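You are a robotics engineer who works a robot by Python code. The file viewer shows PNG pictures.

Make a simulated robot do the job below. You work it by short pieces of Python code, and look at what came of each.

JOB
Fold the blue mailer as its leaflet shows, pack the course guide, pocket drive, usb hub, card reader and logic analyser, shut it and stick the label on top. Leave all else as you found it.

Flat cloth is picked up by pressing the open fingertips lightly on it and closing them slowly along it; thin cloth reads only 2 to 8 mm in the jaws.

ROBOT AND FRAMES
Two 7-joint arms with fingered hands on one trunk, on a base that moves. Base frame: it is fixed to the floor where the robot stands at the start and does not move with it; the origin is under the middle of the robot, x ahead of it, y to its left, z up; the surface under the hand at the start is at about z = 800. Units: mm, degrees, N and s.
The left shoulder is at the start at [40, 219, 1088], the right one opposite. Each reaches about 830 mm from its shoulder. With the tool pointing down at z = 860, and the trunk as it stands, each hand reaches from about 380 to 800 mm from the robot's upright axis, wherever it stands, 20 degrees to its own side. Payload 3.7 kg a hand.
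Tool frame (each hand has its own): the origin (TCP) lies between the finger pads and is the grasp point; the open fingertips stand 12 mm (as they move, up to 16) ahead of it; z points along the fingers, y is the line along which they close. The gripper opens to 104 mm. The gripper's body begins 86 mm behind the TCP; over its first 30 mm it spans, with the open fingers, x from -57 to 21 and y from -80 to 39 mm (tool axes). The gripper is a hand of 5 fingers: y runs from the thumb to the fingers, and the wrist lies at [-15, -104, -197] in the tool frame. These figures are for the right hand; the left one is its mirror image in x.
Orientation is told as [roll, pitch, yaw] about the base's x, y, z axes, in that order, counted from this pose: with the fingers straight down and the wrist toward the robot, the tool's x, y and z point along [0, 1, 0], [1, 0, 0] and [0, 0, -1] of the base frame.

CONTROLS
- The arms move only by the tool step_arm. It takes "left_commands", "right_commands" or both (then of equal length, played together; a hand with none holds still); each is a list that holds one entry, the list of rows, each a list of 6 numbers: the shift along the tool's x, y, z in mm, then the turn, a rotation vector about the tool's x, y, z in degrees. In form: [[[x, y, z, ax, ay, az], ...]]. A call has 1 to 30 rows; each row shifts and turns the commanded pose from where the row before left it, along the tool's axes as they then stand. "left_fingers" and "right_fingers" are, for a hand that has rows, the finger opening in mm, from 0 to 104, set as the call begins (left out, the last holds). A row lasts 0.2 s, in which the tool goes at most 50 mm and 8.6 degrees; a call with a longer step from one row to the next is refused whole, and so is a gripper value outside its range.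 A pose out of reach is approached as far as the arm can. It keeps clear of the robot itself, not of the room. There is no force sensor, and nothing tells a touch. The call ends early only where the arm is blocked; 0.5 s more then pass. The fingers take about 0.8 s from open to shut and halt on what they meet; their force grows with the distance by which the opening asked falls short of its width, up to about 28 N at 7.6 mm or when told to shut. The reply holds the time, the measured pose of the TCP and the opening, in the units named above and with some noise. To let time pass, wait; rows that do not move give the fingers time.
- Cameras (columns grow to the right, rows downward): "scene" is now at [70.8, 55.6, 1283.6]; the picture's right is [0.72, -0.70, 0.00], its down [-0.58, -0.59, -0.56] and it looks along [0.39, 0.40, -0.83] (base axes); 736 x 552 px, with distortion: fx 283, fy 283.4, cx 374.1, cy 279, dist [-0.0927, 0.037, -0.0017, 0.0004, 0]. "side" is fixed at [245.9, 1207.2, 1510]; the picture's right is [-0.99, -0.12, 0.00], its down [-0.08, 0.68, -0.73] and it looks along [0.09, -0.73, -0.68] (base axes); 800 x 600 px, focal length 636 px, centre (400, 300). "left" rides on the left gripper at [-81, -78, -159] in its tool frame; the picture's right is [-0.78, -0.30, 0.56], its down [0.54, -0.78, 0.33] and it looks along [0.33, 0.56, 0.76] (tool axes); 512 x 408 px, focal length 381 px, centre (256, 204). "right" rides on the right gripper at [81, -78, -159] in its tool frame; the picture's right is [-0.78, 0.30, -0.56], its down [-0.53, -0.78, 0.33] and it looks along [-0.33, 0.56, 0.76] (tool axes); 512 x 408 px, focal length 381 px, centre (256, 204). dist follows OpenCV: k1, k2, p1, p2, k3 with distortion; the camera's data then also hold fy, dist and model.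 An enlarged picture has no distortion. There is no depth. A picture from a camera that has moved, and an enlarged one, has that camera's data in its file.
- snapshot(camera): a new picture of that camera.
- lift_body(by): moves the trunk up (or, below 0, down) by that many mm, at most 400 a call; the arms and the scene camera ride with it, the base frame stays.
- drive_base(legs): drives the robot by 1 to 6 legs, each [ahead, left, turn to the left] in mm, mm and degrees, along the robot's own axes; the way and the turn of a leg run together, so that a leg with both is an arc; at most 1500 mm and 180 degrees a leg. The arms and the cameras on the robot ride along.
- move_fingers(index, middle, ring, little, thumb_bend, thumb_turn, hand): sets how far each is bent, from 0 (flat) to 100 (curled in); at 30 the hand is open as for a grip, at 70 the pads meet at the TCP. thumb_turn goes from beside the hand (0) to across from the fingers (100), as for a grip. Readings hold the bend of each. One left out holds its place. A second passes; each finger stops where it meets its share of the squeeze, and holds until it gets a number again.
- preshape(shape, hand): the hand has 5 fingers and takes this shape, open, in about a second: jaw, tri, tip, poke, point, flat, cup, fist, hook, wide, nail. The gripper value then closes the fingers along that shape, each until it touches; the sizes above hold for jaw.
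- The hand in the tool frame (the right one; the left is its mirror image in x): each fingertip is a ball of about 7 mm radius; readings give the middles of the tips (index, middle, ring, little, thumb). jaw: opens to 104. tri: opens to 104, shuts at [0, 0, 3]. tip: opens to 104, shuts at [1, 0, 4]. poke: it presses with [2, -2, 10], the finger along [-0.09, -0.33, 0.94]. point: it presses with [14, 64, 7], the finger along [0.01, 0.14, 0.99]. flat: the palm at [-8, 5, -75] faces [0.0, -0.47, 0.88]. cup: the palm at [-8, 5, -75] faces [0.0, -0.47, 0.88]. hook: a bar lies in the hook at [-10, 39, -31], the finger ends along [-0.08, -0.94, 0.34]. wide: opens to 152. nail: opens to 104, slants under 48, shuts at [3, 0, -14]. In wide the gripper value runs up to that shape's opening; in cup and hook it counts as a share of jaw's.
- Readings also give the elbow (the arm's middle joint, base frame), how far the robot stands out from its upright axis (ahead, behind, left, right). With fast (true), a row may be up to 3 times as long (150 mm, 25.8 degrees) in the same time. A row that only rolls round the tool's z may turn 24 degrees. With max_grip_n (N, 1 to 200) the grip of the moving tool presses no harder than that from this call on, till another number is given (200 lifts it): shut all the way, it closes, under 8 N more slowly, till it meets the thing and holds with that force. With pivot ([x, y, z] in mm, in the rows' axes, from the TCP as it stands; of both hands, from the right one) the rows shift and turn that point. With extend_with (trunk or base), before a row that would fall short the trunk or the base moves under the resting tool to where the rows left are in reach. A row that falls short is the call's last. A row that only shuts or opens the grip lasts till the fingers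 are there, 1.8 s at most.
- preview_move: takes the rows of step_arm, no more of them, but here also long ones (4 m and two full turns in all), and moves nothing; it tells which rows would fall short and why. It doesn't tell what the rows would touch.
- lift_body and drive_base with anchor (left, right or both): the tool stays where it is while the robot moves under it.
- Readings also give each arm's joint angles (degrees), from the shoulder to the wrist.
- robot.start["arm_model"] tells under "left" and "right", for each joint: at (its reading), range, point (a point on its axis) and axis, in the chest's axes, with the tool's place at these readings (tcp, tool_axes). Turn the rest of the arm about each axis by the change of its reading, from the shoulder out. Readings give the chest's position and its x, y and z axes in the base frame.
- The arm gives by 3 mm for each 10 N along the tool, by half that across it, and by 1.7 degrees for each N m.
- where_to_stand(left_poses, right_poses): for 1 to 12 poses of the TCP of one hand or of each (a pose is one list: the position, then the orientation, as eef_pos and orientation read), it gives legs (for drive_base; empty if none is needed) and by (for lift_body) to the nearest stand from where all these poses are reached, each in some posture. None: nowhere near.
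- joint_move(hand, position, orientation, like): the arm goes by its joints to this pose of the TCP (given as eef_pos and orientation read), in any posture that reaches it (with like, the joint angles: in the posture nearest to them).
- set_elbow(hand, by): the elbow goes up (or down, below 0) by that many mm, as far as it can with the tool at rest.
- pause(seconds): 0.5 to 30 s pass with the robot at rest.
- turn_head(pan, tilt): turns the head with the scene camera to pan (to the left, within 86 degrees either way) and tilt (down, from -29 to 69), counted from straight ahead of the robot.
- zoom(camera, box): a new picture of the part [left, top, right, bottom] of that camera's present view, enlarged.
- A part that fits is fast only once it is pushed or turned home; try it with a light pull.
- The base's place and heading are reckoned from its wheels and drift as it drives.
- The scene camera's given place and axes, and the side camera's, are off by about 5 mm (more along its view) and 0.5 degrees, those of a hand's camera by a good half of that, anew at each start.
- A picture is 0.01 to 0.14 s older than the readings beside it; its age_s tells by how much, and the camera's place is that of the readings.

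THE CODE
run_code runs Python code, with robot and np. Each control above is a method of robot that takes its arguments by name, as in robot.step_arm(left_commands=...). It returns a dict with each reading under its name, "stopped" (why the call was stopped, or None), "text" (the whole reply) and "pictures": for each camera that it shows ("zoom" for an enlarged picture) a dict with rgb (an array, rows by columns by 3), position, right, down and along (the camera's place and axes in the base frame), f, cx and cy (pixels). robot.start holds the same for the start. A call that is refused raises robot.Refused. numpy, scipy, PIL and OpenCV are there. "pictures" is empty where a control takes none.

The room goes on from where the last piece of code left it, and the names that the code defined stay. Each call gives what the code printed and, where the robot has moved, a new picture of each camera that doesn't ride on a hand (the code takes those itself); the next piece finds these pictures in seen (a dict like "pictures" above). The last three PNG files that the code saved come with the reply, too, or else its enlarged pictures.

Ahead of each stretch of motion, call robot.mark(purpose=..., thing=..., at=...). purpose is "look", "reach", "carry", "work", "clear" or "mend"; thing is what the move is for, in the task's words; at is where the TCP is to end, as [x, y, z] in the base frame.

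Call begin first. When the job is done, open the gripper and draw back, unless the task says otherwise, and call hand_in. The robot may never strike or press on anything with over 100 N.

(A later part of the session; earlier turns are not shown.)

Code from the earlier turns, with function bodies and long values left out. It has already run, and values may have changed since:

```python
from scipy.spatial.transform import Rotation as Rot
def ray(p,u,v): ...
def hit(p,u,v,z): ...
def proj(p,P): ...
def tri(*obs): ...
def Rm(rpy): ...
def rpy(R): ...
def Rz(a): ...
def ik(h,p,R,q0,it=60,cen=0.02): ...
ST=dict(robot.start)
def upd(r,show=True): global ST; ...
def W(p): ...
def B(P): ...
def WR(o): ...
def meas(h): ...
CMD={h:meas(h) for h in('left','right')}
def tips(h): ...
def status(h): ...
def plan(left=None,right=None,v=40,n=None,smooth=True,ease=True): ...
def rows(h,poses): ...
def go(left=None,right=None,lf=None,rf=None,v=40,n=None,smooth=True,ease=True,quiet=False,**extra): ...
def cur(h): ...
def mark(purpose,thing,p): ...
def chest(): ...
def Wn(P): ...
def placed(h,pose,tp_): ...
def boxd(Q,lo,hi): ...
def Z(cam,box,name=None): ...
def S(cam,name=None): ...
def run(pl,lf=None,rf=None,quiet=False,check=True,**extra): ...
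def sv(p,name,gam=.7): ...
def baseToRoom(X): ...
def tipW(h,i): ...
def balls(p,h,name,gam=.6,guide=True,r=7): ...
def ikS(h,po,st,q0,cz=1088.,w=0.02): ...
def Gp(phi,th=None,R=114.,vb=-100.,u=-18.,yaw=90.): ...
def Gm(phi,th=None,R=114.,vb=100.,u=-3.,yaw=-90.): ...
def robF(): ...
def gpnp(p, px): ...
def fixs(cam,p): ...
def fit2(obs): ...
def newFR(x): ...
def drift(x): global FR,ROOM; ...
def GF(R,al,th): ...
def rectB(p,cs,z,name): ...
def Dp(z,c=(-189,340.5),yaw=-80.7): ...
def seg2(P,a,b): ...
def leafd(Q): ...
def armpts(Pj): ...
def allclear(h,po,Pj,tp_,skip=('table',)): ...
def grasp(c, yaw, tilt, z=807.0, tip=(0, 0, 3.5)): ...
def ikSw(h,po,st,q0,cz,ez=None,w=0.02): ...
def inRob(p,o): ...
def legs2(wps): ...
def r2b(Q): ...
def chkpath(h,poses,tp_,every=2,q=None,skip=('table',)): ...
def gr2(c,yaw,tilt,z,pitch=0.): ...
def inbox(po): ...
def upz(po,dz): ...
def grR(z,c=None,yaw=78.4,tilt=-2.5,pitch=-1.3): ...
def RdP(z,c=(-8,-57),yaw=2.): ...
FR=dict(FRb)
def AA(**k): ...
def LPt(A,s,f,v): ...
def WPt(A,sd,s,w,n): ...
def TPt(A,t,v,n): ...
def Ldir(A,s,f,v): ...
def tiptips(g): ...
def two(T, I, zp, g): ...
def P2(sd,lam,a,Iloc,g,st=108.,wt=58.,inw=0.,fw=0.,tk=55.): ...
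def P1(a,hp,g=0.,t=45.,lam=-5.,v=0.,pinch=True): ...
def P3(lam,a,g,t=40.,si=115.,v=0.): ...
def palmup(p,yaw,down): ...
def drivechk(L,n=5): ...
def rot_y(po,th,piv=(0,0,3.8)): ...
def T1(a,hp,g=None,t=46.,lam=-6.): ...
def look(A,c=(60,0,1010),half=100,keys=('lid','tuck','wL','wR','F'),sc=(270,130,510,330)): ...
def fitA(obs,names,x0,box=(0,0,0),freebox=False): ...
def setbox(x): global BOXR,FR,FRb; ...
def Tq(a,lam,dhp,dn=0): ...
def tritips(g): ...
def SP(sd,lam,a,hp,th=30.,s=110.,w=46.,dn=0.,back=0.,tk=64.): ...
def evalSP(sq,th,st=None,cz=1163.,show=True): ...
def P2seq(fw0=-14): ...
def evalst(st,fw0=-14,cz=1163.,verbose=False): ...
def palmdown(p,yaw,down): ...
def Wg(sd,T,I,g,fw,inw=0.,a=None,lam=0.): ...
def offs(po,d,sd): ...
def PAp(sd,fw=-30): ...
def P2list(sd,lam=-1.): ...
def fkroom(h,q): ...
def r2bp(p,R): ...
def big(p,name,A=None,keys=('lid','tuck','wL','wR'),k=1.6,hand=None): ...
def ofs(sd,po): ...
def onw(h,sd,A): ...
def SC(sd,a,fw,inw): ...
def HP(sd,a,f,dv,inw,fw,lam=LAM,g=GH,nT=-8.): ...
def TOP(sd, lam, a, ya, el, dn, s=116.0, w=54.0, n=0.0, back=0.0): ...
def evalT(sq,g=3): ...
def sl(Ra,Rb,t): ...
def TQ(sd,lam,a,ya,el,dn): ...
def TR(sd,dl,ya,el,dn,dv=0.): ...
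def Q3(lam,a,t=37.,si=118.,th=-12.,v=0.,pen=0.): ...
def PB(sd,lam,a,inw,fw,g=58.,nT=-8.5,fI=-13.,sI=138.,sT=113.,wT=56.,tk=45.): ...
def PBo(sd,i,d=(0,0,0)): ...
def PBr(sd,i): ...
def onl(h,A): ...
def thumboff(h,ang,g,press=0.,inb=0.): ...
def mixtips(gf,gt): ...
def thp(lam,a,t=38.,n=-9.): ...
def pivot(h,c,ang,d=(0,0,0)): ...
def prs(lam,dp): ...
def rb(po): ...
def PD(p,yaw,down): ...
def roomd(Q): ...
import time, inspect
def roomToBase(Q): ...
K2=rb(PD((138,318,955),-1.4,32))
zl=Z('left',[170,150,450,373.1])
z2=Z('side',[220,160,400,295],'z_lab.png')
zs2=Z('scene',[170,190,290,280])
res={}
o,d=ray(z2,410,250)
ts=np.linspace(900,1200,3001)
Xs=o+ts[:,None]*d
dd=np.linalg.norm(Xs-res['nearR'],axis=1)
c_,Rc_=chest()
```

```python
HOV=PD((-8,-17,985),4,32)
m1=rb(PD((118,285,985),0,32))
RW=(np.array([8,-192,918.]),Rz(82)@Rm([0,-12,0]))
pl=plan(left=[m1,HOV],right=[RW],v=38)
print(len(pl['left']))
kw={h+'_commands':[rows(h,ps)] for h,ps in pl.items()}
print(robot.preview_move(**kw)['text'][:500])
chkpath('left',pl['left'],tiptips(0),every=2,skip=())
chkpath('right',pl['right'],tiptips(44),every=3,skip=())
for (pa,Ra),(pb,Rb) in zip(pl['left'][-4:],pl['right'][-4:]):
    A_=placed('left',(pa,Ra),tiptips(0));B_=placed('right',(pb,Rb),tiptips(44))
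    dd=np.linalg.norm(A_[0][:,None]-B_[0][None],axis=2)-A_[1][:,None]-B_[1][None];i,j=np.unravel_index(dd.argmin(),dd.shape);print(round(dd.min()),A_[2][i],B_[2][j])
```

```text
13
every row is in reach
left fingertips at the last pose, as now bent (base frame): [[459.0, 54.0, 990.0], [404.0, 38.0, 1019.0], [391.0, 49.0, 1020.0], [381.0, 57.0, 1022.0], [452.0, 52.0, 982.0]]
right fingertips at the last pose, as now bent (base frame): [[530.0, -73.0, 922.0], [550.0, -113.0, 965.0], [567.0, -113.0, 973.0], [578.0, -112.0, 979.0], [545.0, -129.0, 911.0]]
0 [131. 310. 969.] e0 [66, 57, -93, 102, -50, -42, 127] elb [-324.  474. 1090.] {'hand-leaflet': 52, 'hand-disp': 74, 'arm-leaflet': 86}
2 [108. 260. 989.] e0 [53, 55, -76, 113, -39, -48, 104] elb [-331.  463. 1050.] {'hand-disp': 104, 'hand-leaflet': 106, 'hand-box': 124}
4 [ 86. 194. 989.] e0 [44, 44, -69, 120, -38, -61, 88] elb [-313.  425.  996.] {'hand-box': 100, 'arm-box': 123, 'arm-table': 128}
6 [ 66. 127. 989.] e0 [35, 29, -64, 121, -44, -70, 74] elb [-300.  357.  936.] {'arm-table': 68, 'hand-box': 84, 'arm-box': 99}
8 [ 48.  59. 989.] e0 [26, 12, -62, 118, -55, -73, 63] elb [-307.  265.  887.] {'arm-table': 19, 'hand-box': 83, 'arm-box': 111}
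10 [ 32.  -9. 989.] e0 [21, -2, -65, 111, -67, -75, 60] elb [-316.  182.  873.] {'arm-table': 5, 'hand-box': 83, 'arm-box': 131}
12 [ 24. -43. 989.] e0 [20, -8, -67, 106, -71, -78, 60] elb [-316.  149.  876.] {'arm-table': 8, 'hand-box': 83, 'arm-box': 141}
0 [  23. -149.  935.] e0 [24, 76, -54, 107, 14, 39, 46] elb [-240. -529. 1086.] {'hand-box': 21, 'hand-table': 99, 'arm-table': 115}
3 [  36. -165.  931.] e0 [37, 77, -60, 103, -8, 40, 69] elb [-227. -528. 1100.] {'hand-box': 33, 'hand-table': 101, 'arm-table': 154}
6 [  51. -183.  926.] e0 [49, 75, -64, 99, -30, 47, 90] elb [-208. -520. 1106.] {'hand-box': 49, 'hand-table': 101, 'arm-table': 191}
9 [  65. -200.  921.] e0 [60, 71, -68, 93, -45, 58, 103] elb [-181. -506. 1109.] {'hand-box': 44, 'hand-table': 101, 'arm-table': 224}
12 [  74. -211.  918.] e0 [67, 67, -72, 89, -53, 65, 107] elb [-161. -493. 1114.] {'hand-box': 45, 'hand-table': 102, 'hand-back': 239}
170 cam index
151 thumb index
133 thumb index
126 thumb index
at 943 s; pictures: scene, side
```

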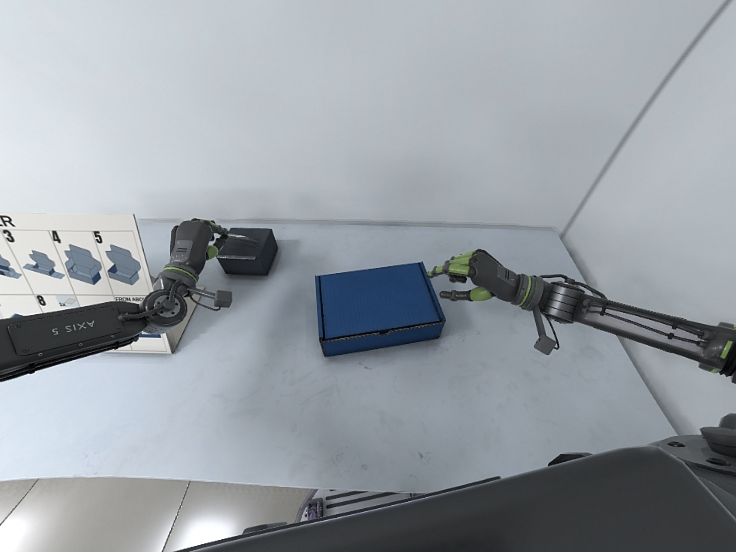

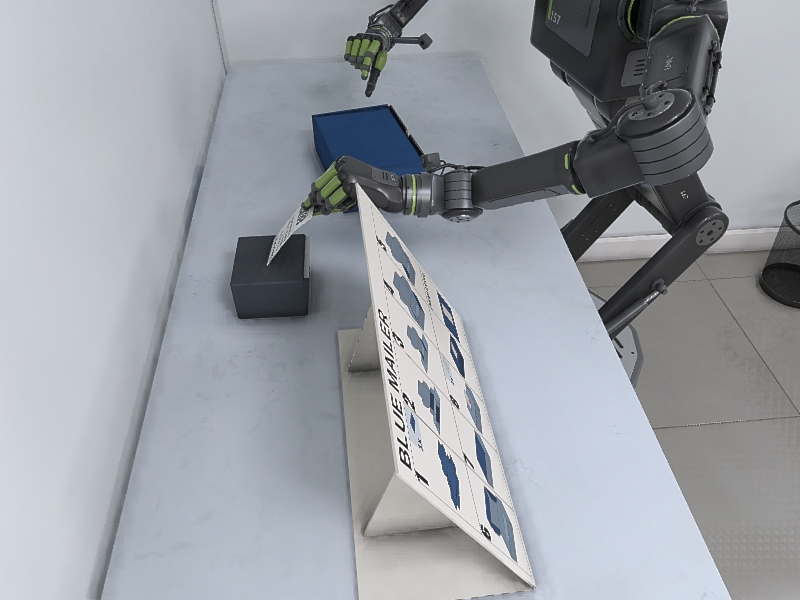

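```python
m0=rb(PD((136,314,973),-1,32));m1=rb(PD((116,275,988),0,32))
pl=plan(left=[m0,m1,HOV],right=[RW],v=32)
mark('carry','label',HOV[0])
run(pl)
r=upd(robot.preshape(shape='flat',hand='right'));print(ST['right_fingertips']);status('right');status('left')
pL=S('left');pR=S('right');sv(pR,'pr.png',.7)
zl=Z('left',[170,150,450,373.1]);balls(zl,'left','zl.png',gam=.7,guide=False)
z2=Z('side',[290,60,450,180]);sv(z2,'z2.png',.7)
```

```text
left: tcp[-10.9 -16.2 989.4] rpy[  0.4 -57.9   3.8] d(meas-cmd)[-1.5  0.8  0. ] dang[0.2 0.1 0.1] gap 0.0 q[  58.   -3.  -97.  106.  -39. -113.   83.] elbow[-157.  266.  996.]
   index [ -5.5 -18.6 989.6] mid [ -62.8  -11.2 1019.3] thumb [-12.1 -16.7 982.4] | tool [-2.7, 3.0, 4.3] [-0.4, -6.6, 2.7]
right: tcp[   6.2 -190.3  919.3] rpy[  0.1 -11.9  81.9] d(meas-cmd)[-1.8  1.7  1.3] dang[-0.1  0.1 -0.1] gap 44.3 q[ 67.  67. -72.  89. -53.  66. 108.] elbow[-279. -422. 1114.]
   index [  10.2 -161.6  921.1] mid [  13.7 -205.1  963.5] thumb [   2.6 -218.5  909.7] | tool [0.1, 28.8, 4.2] [-0.4, -29.8, 3.5]
[[10.5, 93.3, -22.2], [-10.7, 99.8, -12.3], [-32.6, 91.9, -18.6], [-55.2, 67.5, -27.6], [43.7, 55.1, -47.1]]
right: tcp[   5.3 -190.3  919.6] rpy[  0.1 -11.9  81.9] d(meas-cmd)[-2.7  1.7  1.6] dang[-0.1  0.1 -0.1] gap 95.9 q[ 67.  68. -72.  89. -53.  65. 108.] elbow[-279. -422. 1114.]
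   index [   7.1 -103.   960.6] mid [ 29.3 -97.7 952.2] thumb [ -31.7 -140.4  977.1] | tool [10.5, 93.3, -22.2] [43.7, 55.1, -47.1]
left: tcp[-10.8 -16.1 989.4] rpy[  0.4 -57.9   3.8] d(meas-cmd)[-1.5  1.   0. ] dang[0.2 0.1 0.1] gap 0.0 q[  58.   -3.  -97.  106.  -39. -112.   83.] elbow[-157.  266.  996.]
   index [ -5.4 -18.4 989.6] mid [ -62.7  -11.  1019.3] thumb [-12.  -16.5 982.4] | tool [-2.7, 3.0, 4.3] [-0.4, -6.6, 2.7]
at 947 s; pictures: scene, side, pr.png, zl.png, z2.png
```

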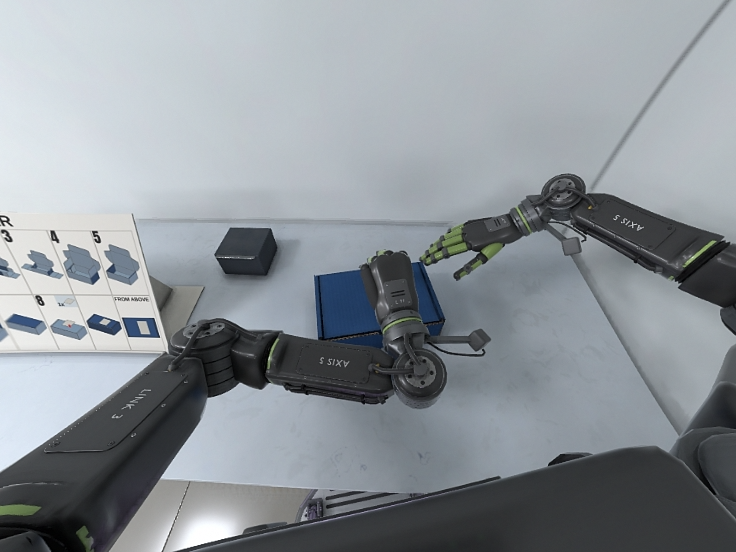

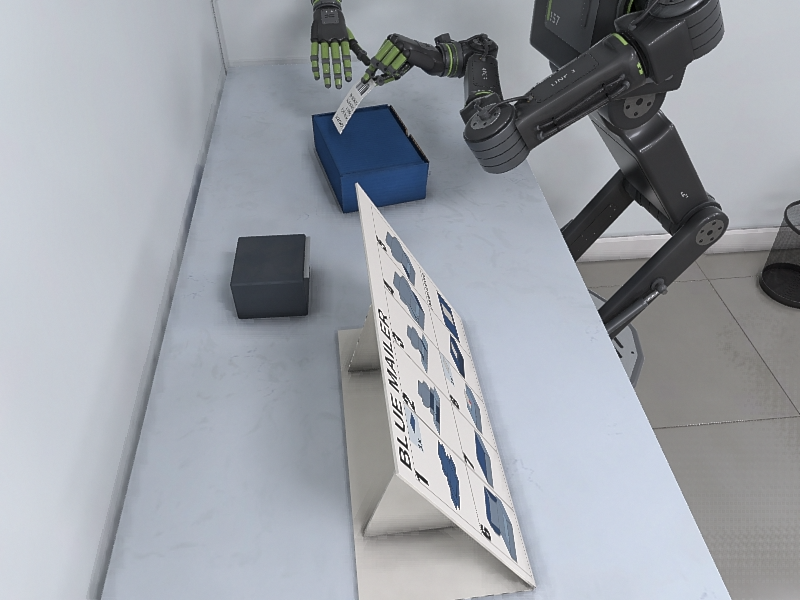

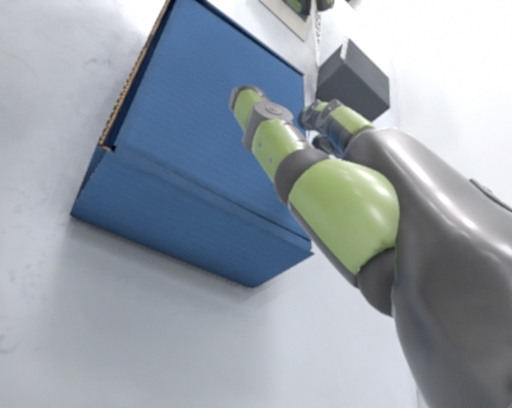

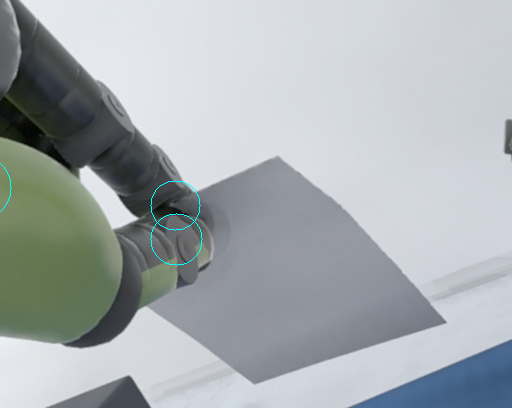

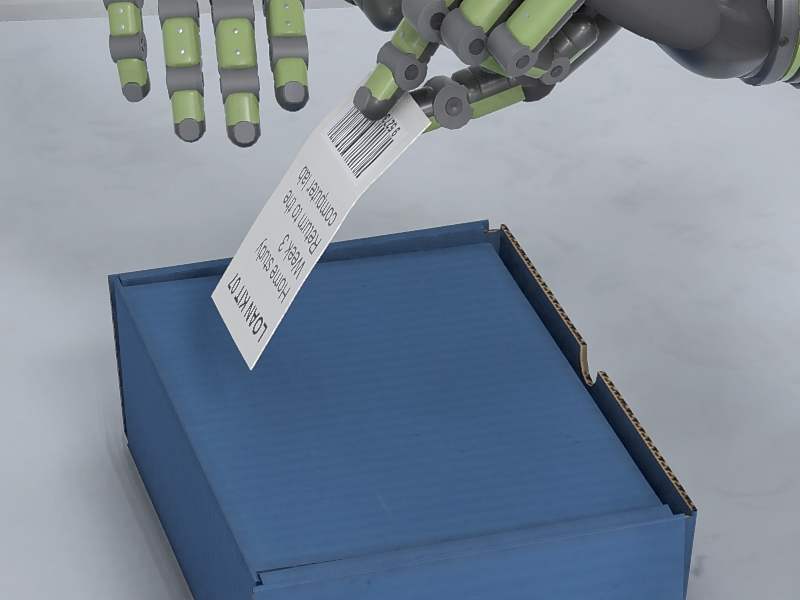

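```python
res={}
for nm,obs in (('farR',[(zl,446,322),(z2,211,296)]),('farL',[(zl,254,383),(z2,251,369)]),('kinkR',[(zl,344,208),(z2,312,133)])):
    X,e=tri(*obs);res[nm]=B(X);print(nm,B(X),e)
w=res['farL']-res['farR'];print(np.linalg.norm(w),'yaw',np.degrees(np.arctan2(-w[0],w[1])),'roll',np.degrees(np.arcsin(w[2]/np.linalg.norm(w))))
# lid corners in the side picture
for uv in ((123,287),(492,243),(669,508),(262,572)): print(B(hit(z2,*uv,880)))
for uv in ((108,275),(487,221),(695,513),(253,587)): print(B(hit(z2,*uv,882)))
sv(pL,'pl.png',.7)
zr=Z('right',[260,0,380,95.6]);sv(zr,'zr.png',1.0)
print(proj(zr,Wn([res['farR'],res['farL'],res['kinkR']])))
```

```text
farR [ 55.9 -48.6 904.6] [0.3, 0.3]
farL [ 56.2  26.2 911.9] [0.1, 0.1]
kinkR [ 10.3 -54.2 963.7] [0.3, 0.3]
75.16797466396805 yaw -0.2673802658150983 roll 5.509934277156936
[  80.8 -114.9  880. ]
[ -76.8 -108.8  880. ]
[-81.5 116.5 880. ]
[ 74.6 116.2 880. ]
[  85.3 -123.2  882. ]
[ -79.2 -125.1  882. ]
[-88.6 125.8 882. ]
[ 80.6 128.2 882. ]
[[195.  625.8]
 [211.7 385.5]
 [237.5 290.8]]
at 947 s; pictures: pl.png, zr.png
```

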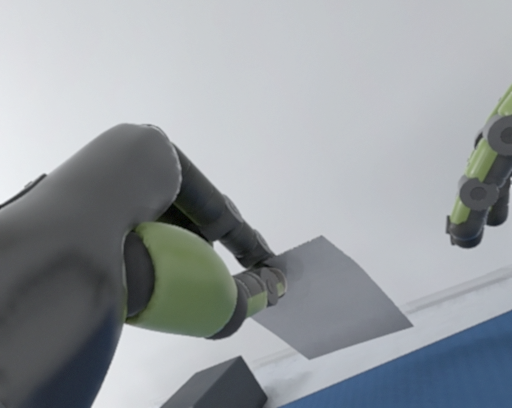

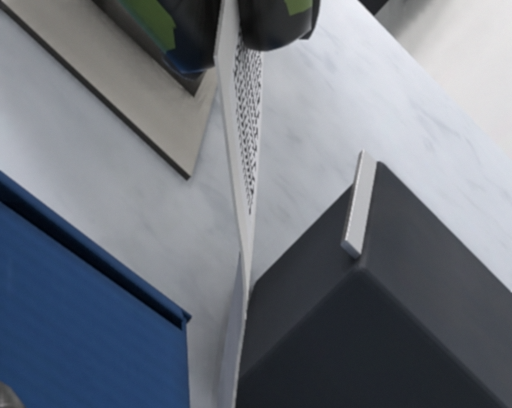

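```python
pm,Rmm=meas('left');pmB=B(pm);RmB=Rz(-FR['Y'])@Rmm
pc,Rc=cur('left')
fc=(res['farL']+res['farR'])/2
dR=Rz(1.3)@Rot.from_euler('x',-5.5,degrees=True).as_matrix()
pin_t=np.array([-1.5,-1.8,3.5])
pin=pmB+RmB@pin_t;print('pinch',pin,'far-pinch',dR@(fc-pin))
R1=dR@Rc
def LP(pinch,R): return (np.array(pinch,float)-R@pin_t,R)
FE=np.array([56,-20,880.])
off=dR@(fc-pin)
D1=LP(FE+[0,0,4]-off,R1);print(D1[0],rpy(D1[1]))
def arc(phi,dp):
    s=np.radians(38+dp);f=np.radians(phi)
    v=np.array([-75.5*np.cos(f)-26*np.cos(s),0,75.5*np.sin(f)+26*np.sin(s)])
    R=Rz(1)@Rot.from_euler('y',dp,degrees=True).as_matrix()@Rz(-1)@R1
    return LP(FE+Rz(1)@v+[0,0.3,0],R)
AR=[arc(ph,dp) for ph,dp in ((52,0),(42,1),(32,2),(22,3),(13,3.5),(6,4))]
for a in AR: print(np.round(a[0],1),rpy(a[1]))
pl=plan(left=[D1]+AR,v=15)
print(robot.preview_move(left_commands=[rows('left',pl['left'])])['text'][:600])
P_,r_,N_=placed('left',AR[-1],ST['left_fingertips']);i=np.argsort(P_[:,2]-r_)[:6]
for k in i: print(N_[k],np.round(P_[k]),r_[k],round(P_[k,2]-r_[k],1))
```

```text
pinch [ -8.7 -17.4 986. ] far-pinch [ 64.8   0.2 -78. ]
[-10.9 -18.6 965.2] [-10.2 -57.2  13.9]
[-13.1 -19.2 958.7] [-10.2 -57.2  13.9]
[-22.4 -19.4 950.2] [ -9.8 -56.2  13.6]
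[-30.  -19.5 940. ] [ -9.4 -55.3  13.2]
[-35.6 -19.6 928.7] [ -9.  -54.3  12.9]
[-39.  -19.7 917.6] [ -8.8 -53.8  12.8]
[-40.3 -19.7 908.7] [ -8.7 -53.3  12.7]
every row is in reach
left fingertips at the last pose, as now bent (base frame): [[431.0, 39.0, 909.0], [378.0, 25.0, 941.0], [364.0, 36.0, 941.0], [355.0, 45.0, 943.0], [425.0, 37.0, 901.0]]
thumb [-62. -23. 895.] 9.0 886.3
wrist [-261.  -24.  940.] 53.0 887.3
thumb [-69. -24. 898.] 9.375 888.9
thumb [-55. -22. 897.] 8.466666666666667 889.0
thumb [-76. -24. 901.] 9.75 891.4
thumb [-49. -21. 900.] 7.933333333333334 891.7
at 947 s; pictures: scene, side
```

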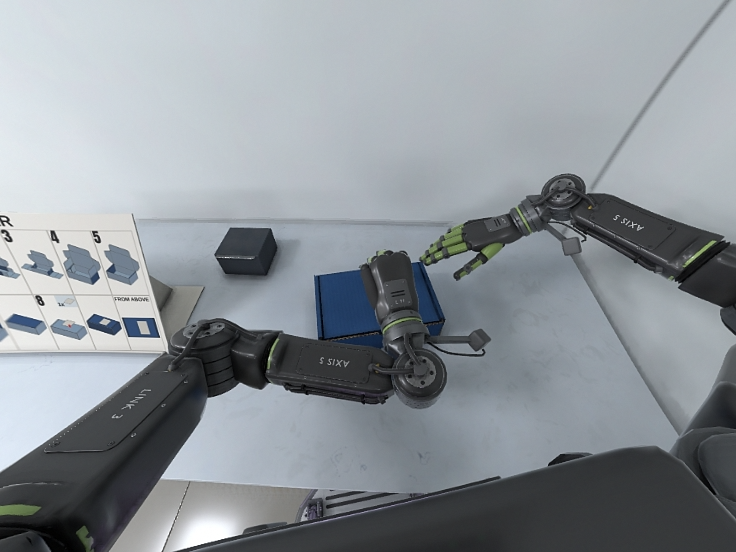

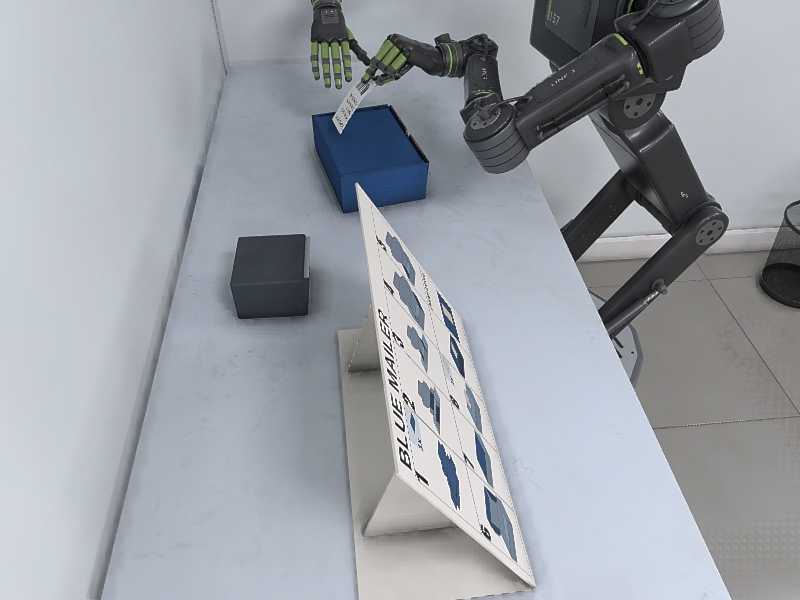

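```python
c_,Rc_=chest();print(B(c_))
for po in (D1,AR[-1]):
  for q0 in ([58,-3,-97,106,-39,-113,83],[45,-3,-85,106,-50,-100,75],[30,-5,-70,106,-60,-90,65],[70,0,-105,106,-30,-114,95]):
    q,e,mg,Pj=ik('left',Rc_.T@(W(po[0])-c_),Rc_.T@WR(po[1]),np.array(q0,float),it=4)
    print(np.round(q).astype(int).tolist(),'e%.1f'%e,np.round(B(c_+Rc_@Pj[3])))
```

```text
[-457.    77.6 1163.3]
[54, -3, -98, 103, -42, -112, 91] e0.0 [-165.  263.  978.]
[42, -3, -87, 103, -55, -102, 81] e0.0 [-210.  265.  929.]
[27, -5, -76, 103, -67, -88, 74] e0.0 [-271.  253.  888.]
[62, -5, -104, 103, -33, -114, 98] e16.4 [-145.  255. 1012.]
[48, -4, -102, 101, -43, -113, 94] e0.0 [-188.  260.  951.]
[36, -2, -91, 101, -56, -103, 85] e0.0 [-235.  267.  908.]
[22, -3, -79, 101, -69, -90, 78] e0.0 [-299.  259.  873.]
[55, -5, -107, 101, -35, -114, 101] e19.9 [-168.  251.  978.]
at 947 s; pictures: none, as the robot has not moved
```

```python
mark('carry','label',D1[0])
go(left=[D1],v=16)
zl=Z('left',[170,150,450,373.1]);balls(zl,'left','zl.png',gam=.7,guide=False)
z2=Z('side',[290,60,450,180]);sv(z2,'z2.png',.7)
pR=S('right');sv(pR,'pr.png',.8)
```

```text
left: tcp[-12.5 -17.3 964.3] rpy[-10.2 -57.2  13.7] d(meas-cmd)[-1.5  1.2 -0.9] dang[-0.  -0.  -0.2] gap 0.0 q[  51.   -3.  -95.  103.  -46. -109.   88.] elbow[-179.  268.  961.]
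   index [ -7.  -19.5 964.8] mid [-64.5 -10.2 993.4] thumb [-13.6 -18.5 957.4] | tool [-2.7, 3.0, 4.3] [-0.4, -6.6, 2.7]
at 948 s; pictures: scene, side, zl.png, z2.png, pr.png
```

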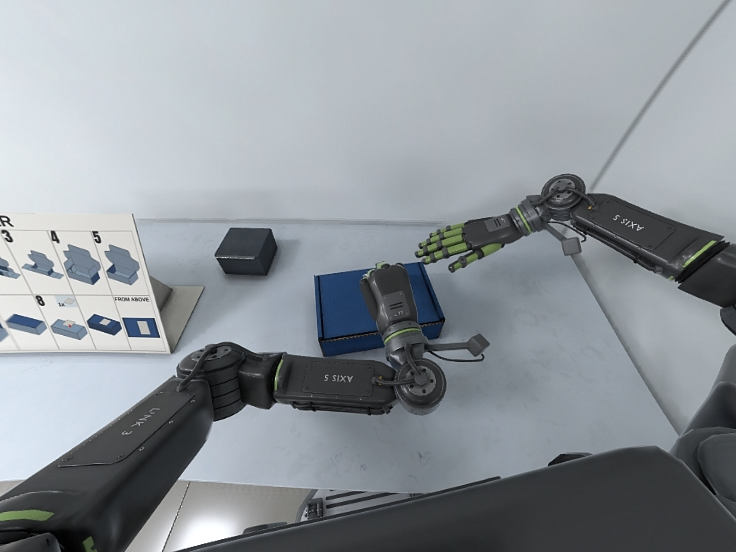

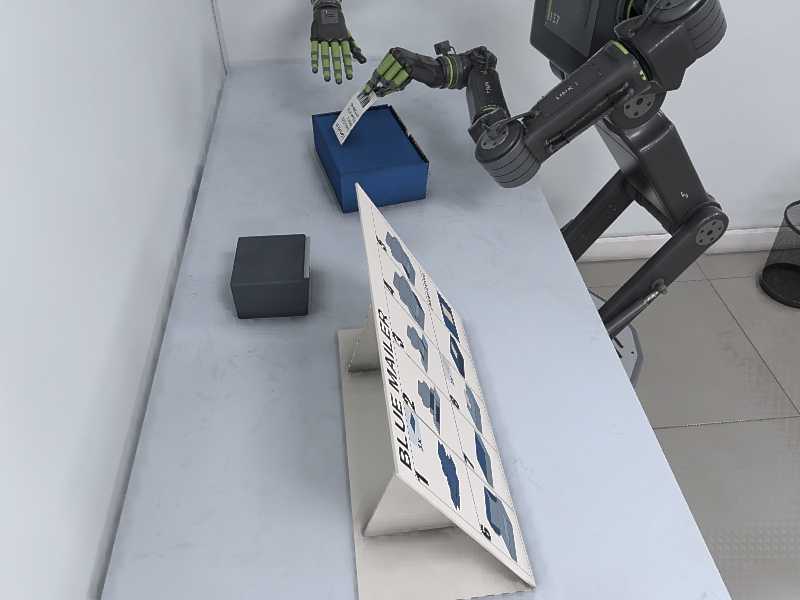

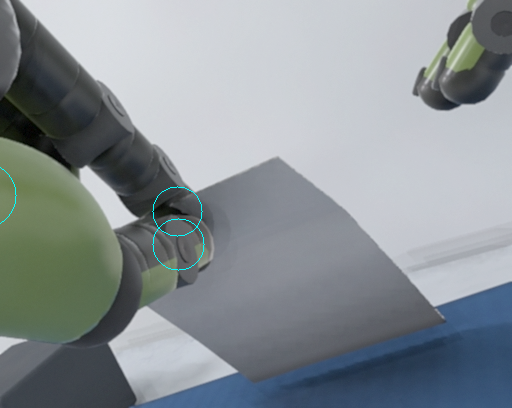

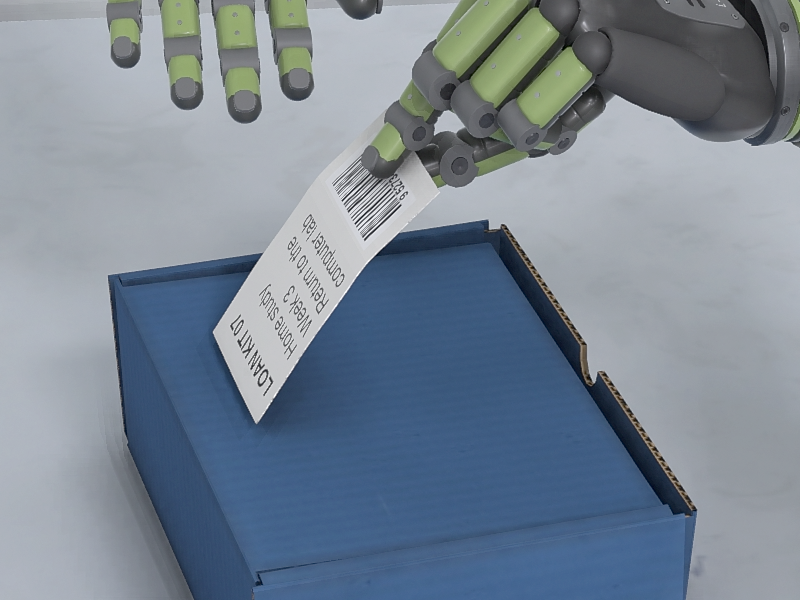

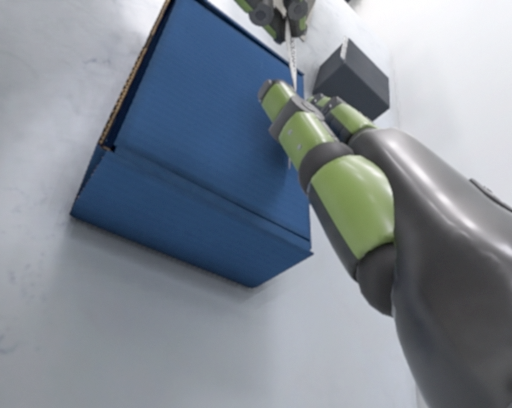

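```python
res={}
for nm,obs in (('farR',[(zl,446,321),(z2,213,334)]),('farL',[(zl,254,382),(z2,257,423)]),('kinkR',[(zl,347,210),(z2,314,181)])):
    X,e=tri(*obs);res[nm]=B(X);print(nm,B(X),e)
w=res['farL']-res['farR'];print(np.linalg.norm(w),'yaw',np.degrees(np.arctan2(-w[0],w[1])),'roll',np.degrees(np.arcsin(w[2]/np.linalg.norm(w))),(res['farL']+res['farR'])/2)
print(ST['right_fingertips']);print(tips('right'));print([ (k,ST[k]) for k in ST if 'bend' in k or 'finger' in k])
```

```text
farR [ 55.1 -57.4 884.3] [0.4, 0.4]
farL [ 54.   18.  884.5] [0.2, 0.2]
kinkR [  9.9 -58.2 942.7] [0.2, 0.2]
75.41076945667054 yaw 0.8412566600181494 roll 0.16266279195450425 [ 54.6 -19.7 884.4]
[[12.4, 95.9, -25.1], [-11.2, 106.0, -19.1], [-33.3, 97.8, -24.1], [-54.1, 76.3, -36.0], [41.8, 54.7, -47.3]]
[[   5.7 -101.   964.1]
 [  30.6  -93.3  960.2]
 [  51.2 -105.4  963.4]
 [  68.5 -131.5  970.6]
 [ -29.7 -141.3  977.3]]
[('left_finger_gap', 0.0), ('left_bend', [69.0, 100.0, 100.0, 100.0, 70.0, 100.0]), ('left_fingertips', [[-2.7, 3.0, 4.3], [8.9, -2.0, -59.4], [24.7, -5.1, -64.9], [36.6, -5.0, -69.3], [-0.4, -6.6, 2.7]]), ('right_finger_gap', 0.2), ('right_bend', [0.0, 0.0, 0.0, 0.0, 32.0, 0.0]), ('right_fingertips', [[12.4, 95.9, -25.1], [-11.2, 106.0, -19.1], [-33.3, 97.8, -24.1], [-54.1, 76.3, -36.0], [41.8, 54.7, -47.3]])]
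at 948 s; pictures: none, as the robot has not moved
```

```python
FE=np.array([57,-20,880.])
AR=[arc(ph,dp) for ph,dp in ((52,0),(42,1),(32,2),(22,3),(13,3.5),(6,4))]
FT=np.array(ST['right_fingertips']);RF=Rz(85)@Rm([0,-12,0])
def RP(mid,R=None):
    R=RF if R is None else R
    return np.array(mid,float)-R@FT[1],R
RH=RP((29,-20,903))
plL=plan(left=AR,v=11)['left'];n=len(plL);print(n)
k=n//2
plR=plan(right=[RP((30,-60,940),Rz(83.5)@Rm([0,-12,0])),RH],n=n+1-k)['right']
plR=[CMD['right']]*k+plR;plL=plL+[plL[-1]]
pl={'left':plL,'right':plR}
print(robot.preview_move(**{h+'_commands':[rows(h,ps)] for h,ps in pl.items()})['text'][:100])
def gapH(a,b,tl=None,tr=None):
    A_=placed('left',a,tl or ST['left_fingertips']);B_=placed('right',b,tr or ST['right_fingertips'])
    dd=np.linalg.norm(A_[0][:,None]-B_[0][None],axis=2)-A_[1][:,None]-B_[1][None];i,j=np.unravel_index(dd.argmin(),dd.shape);return round(dd.min()),A_[2][i],B_[2][j]
for a,b in zip(plL,plR): print(np.round(B(a[0])),np.round(B(b[0]+b[1]@FT[0])),gapH(a,b))
P_,r_,N_=placed('right',RP((29,-20,887)),FT.tolist());d=boxd(P_,(-89,-128,800),(83,128,880))-r_
print({n_:round(d[N_==n_].min(),1) for n_ in set(N_)})
```

```text
8
every row is in reach
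left fingertips at the last pose, as now bent (base frame): [[432.0, 39.0, 909
[-11. -19. 961.] [   8. -103.  962.] (72, np.str_('thumbtip'), np.str_('indextip'))
[-16. -19. 954.] [   8. -103.  962.] (74, np.str_('thumbtip'), np.str_('indextip'))
[-24. -19. 947.] [   8. -103.  962.] (76, np.str_('index'), np.str_('indextip'))
[-30. -20. 939.] [   8. -103.  962.] (79, np.str_('index'), np.str_('indextip'))
[-34. -20. 929.] [  7. -92. 958.] (72, np.str_('index'), np.str_('indextip'))
[-38. -20. 919.] [  5. -71. 946.] (55, np.str_('index'), np.str_('indextip'))
[-39. -20. 912.] [  5. -52. 931.] (41, np.str_('index'), np.str_('indextip'))
[-39. -20. 909.] [  4. -35. 914.] (30, np.str_('indextip'), np.str_('indextip'))
[-39. -20. 909.] [  5. -29. 907.] (27, np.str_('indextip'), np.str_('indextip'))
{np.str_('little'): np.float64(16.4), np.str_('flange'): np.float64(83.7), np.str_('cam'): np.float64(130.3), np.str_('bracket'): np.float64(137.0), np.str_('middletip'): np.float64(0.2), np.str_('thumb'): np.float64(-1.1), np.str_('littletip'): np.float64(10.6), np.str_('palm'): np.float64(38.0), np.str_('thumbtip'): np.float64(16.5), np.str_('middle'): np.float64(2.9), np.str_('indextip'): np.float64(4.0), np.str_('index'): np.float64(8.5), np.str_('ringtip'): np.float64(3.4), np.str_('ring'): np.float64(5.8), np.str_('wrist'): np.float64(138.8)}
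at 948 s; pictures: scene, side
```

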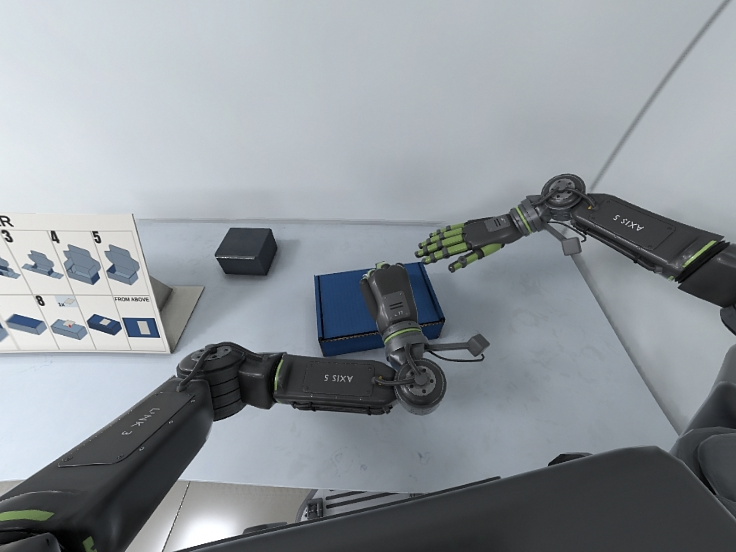

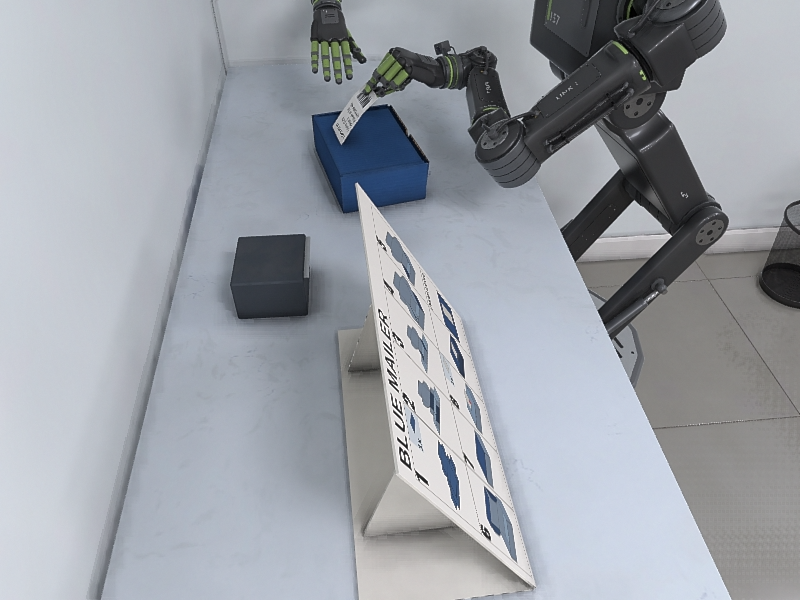

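```python
mark('carry','label',AR[-1][0])
run(pl)
zl=Z('left',[170,150,450,373.1]);balls(zl,'left','zl.png',gam=.7,guide=False)
z2=Z('side',[290,60,450,180]);sv(z2,'z2.png',.7)
pR=S('right');sv(pR,'pr.png',.8)
```

```text
left: tcp[-40.1 -20.8 909.1] rpy[ -8.5 -53.4  12.7] d(meas-cmd)[-0.8 -1.1  0.4] dang[ 0.1 -0.1  0.2] gap 0.0 q[  34.   -3.  -89.  100.  -59. -101.   84.] elbow[-246.  268.  902.]
   index [-34.5 -22.  910.1] mid [-90.1 -14.  941.7] thumb [-42.2 -21.6 902.6] | tool [-1.9, 3.9, 3.9] [0.0, -6.6, 2.1]
right: tcp[   5.2 -115.9  863.9] rpy[ -0.1 -12.   84.7] d(meas-cmd)[-4.   2.4  1.6] dang[-0.  -0.1 -0.3] gap 0.2 q[ 63.  59. -75.  91. -59.  56. 110.] elbow[-247. -396. 1086.]
   index [  1.  -26.6 908.4] mid [ 25.5 -17.7 904.6] thumb [-30.6 -67.3 921.1] | tool [12.4, 95.9, -25.1] [40.0, 56.0, -46.6]
at 951 s; pictures: scene, side, zl.png, z2.png, pr.png
```

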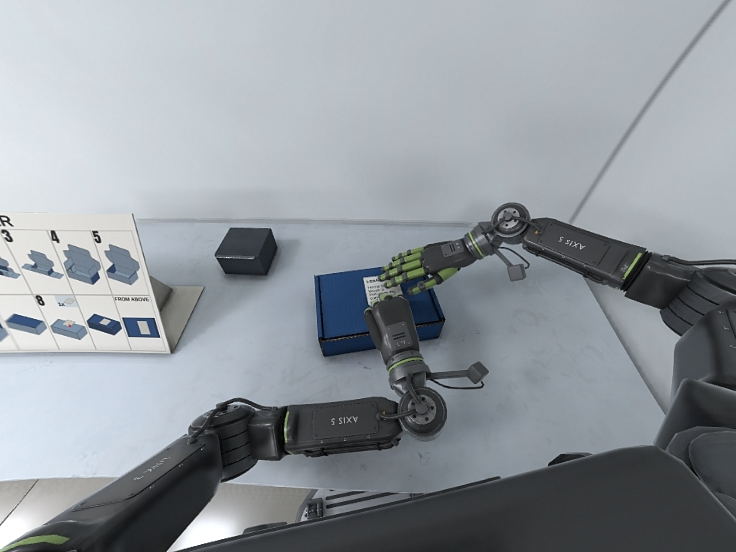

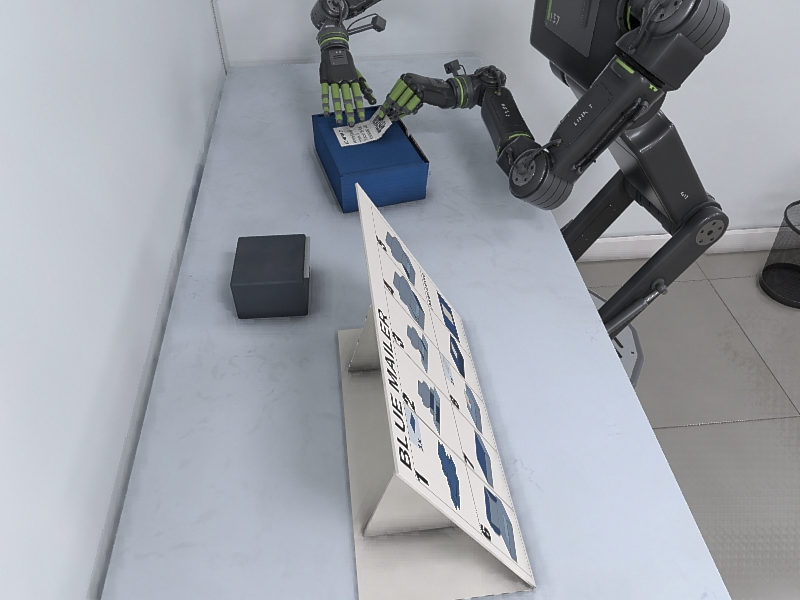

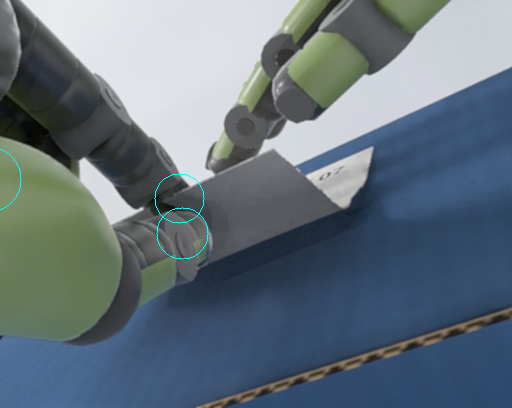

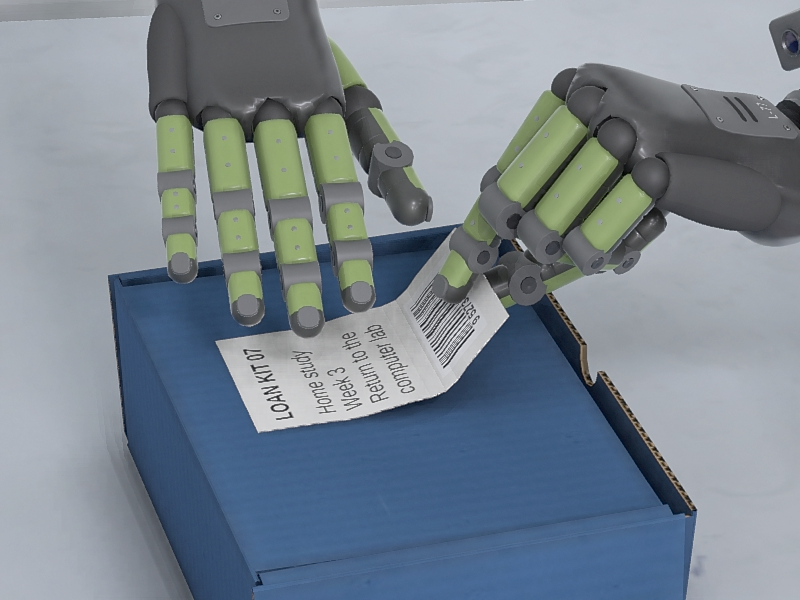

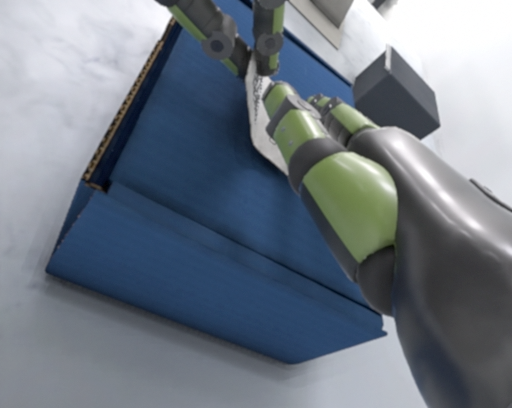

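```python
print(B(hit(z2,216,341,880.5)),B(hit(z2,259,433,880.5)),[B(x) if i==0 else x for i,x in enumerate(tri((zl,373,147),(z2,216,341)))],[B(x) if i==0 else x for i,x in enumerate(tri((zl,348,209),(z2,396,300)))])
PR1=RP((33,-22,879))
mark('work','label',PR1[0])
go(right=[PR1],v=8)
print(tips('right'),ST['right_bend'])
zl=Z('left',[170,150,450,373.1]);balls(zl,'left','zl.png',gam=.7,guide=False)
z2=Z('side',[290,60,450,180]);sv(z2,'z2.png',.7)
pR=S('right');sv(pR,'pr.png',.8)
```

```text
[ 53.8 -57.7 880.5] [ 53.6  19.  880.5] [array([ 53.6, -57.7, 879.9]), [0.5, 0.5]] [array([-22.3, -59.7, 885.7]), [0.5, 0.5]]
right: tcp[  10.3 -120.3  842.2] rpy[ -0.3 -12.5  84.8] d(meas-cmd)[-2.9  0.1  3.9] dang[ 0.5 -0.3 -0.3] gap 0.2 q[ 60.  57. -75.  88. -58.  56. 106.] elbow[-245. -393. 1073.]
   index [  5.9 -31.  888.3] mid [ 28.7 -20.7 887.6] thumb [-25.8 -72.2 899.6] | tool [12.3, 96.4, -25.9] [40.0, 56.0, -46.6]
[[  5.9 -31.  888.3]
 [ 28.7 -20.7 887.6]
 [ 50.1 -33.  886.8]
 [ 70.  -58.8 894.1]
 [-25.8 -72.2 899.6]] [0.0, 0.0, 0.0, 0.0, 71.0, 0.0]
at 952 s; pictures: scene, side, zl.png, z2.png, pr.png
```

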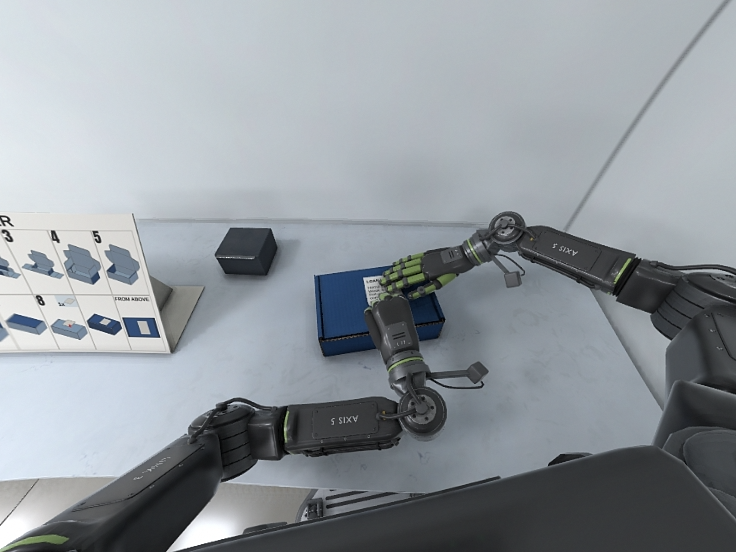

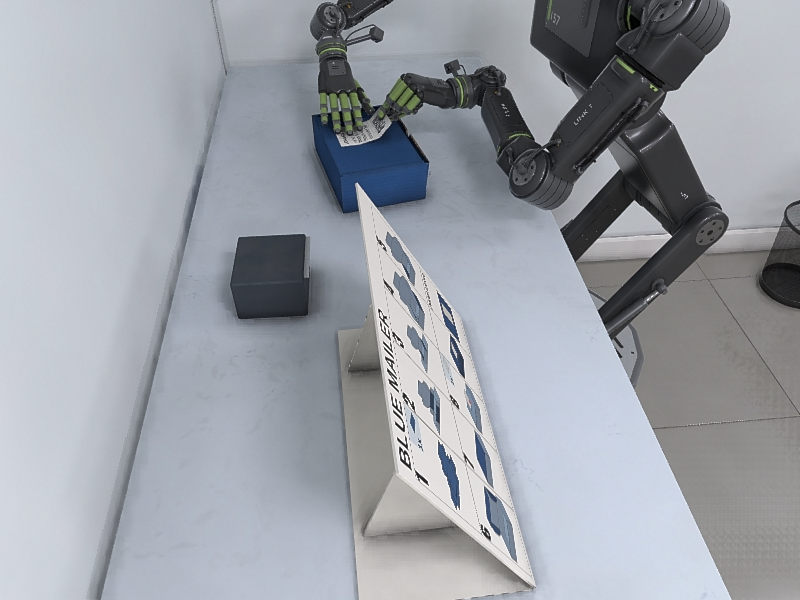

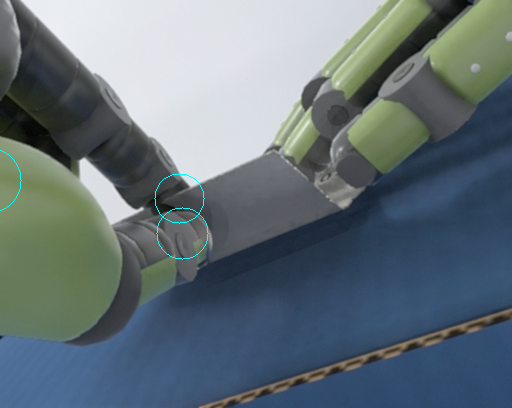

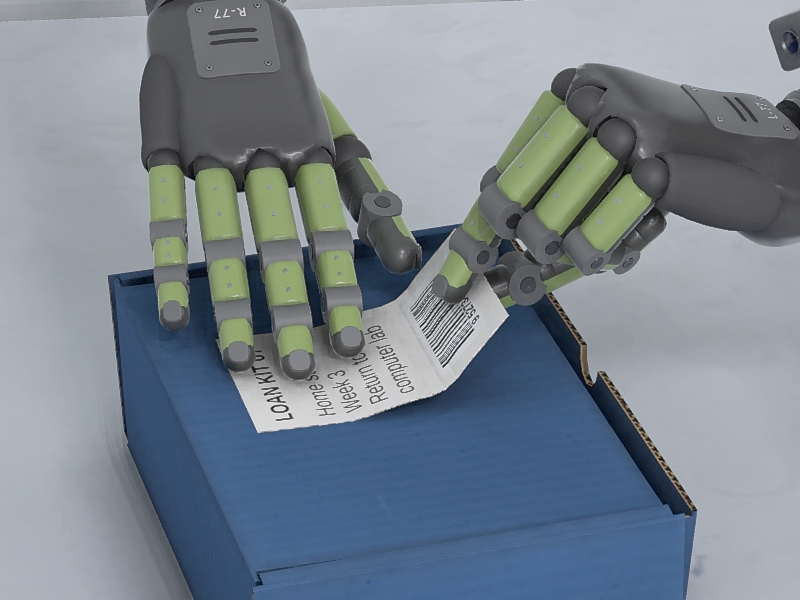

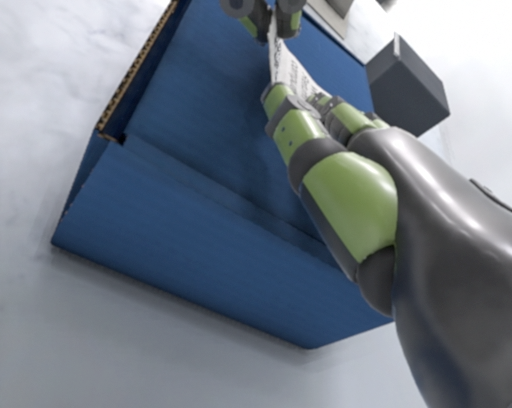

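```python
pc,Rc=cur('left')
OUT=(pc+[-32,0,8],Rc)
mark('clear','label',OUT[0])
r=upd(robot.move_fingers(index=52,hand='left'));status('left')
go(left=[OUT],v=9)
zl=Z('left',[170,150,450,373.1]);balls(zl,'left','zl.png',gam=.7,guide=False)
z2=Z('side',[290,60,450,180]);sv(z2,'z2.png',.7)
pR=S('right');sv(pR,'pr.png',.8)
```

```text
left: tcp[-39.8 -20.7 909.1] rpy[ -8.6 -53.5  12.7] d(meas-cmd)[-0.5 -1.   0.4] dang[ 0.1 -0.2  0.1] gap 5.0 q[  34.   -3.  -89.  100.  -59. -101.   84.] elbow[-248.  270.  902.]
   index [-26.8 -18.4 917. ] mid [-89.9 -13.8 941.6] thumb [-41.1 -21.6 903.2] | tool [0.2, 14.2, 6.0] [-0.3, -5.6, 2.4]
left: tcp[-72.5 -19.7 917.4] rpy[ -8.6 -53.5  12.7] d(meas-cmd)[-1.2  0.   0.7] dang[ 0.1 -0.2  0.1] gap 15.6 q[  29.   -3.  -89.  104.  -64. -102.   79.] elbow[-271.  265.  890.]
   index [-52.3 -19.  934.2] mid [-122.6  -12.8  949.9] thumb [-73.7 -20.2 911.6] | tool [-2.8, 25.3, 6.5] [0.1, -5.4, 2.4]
at 955 s; pictures: scene, side, zl.png, z2.png, pr.png
```

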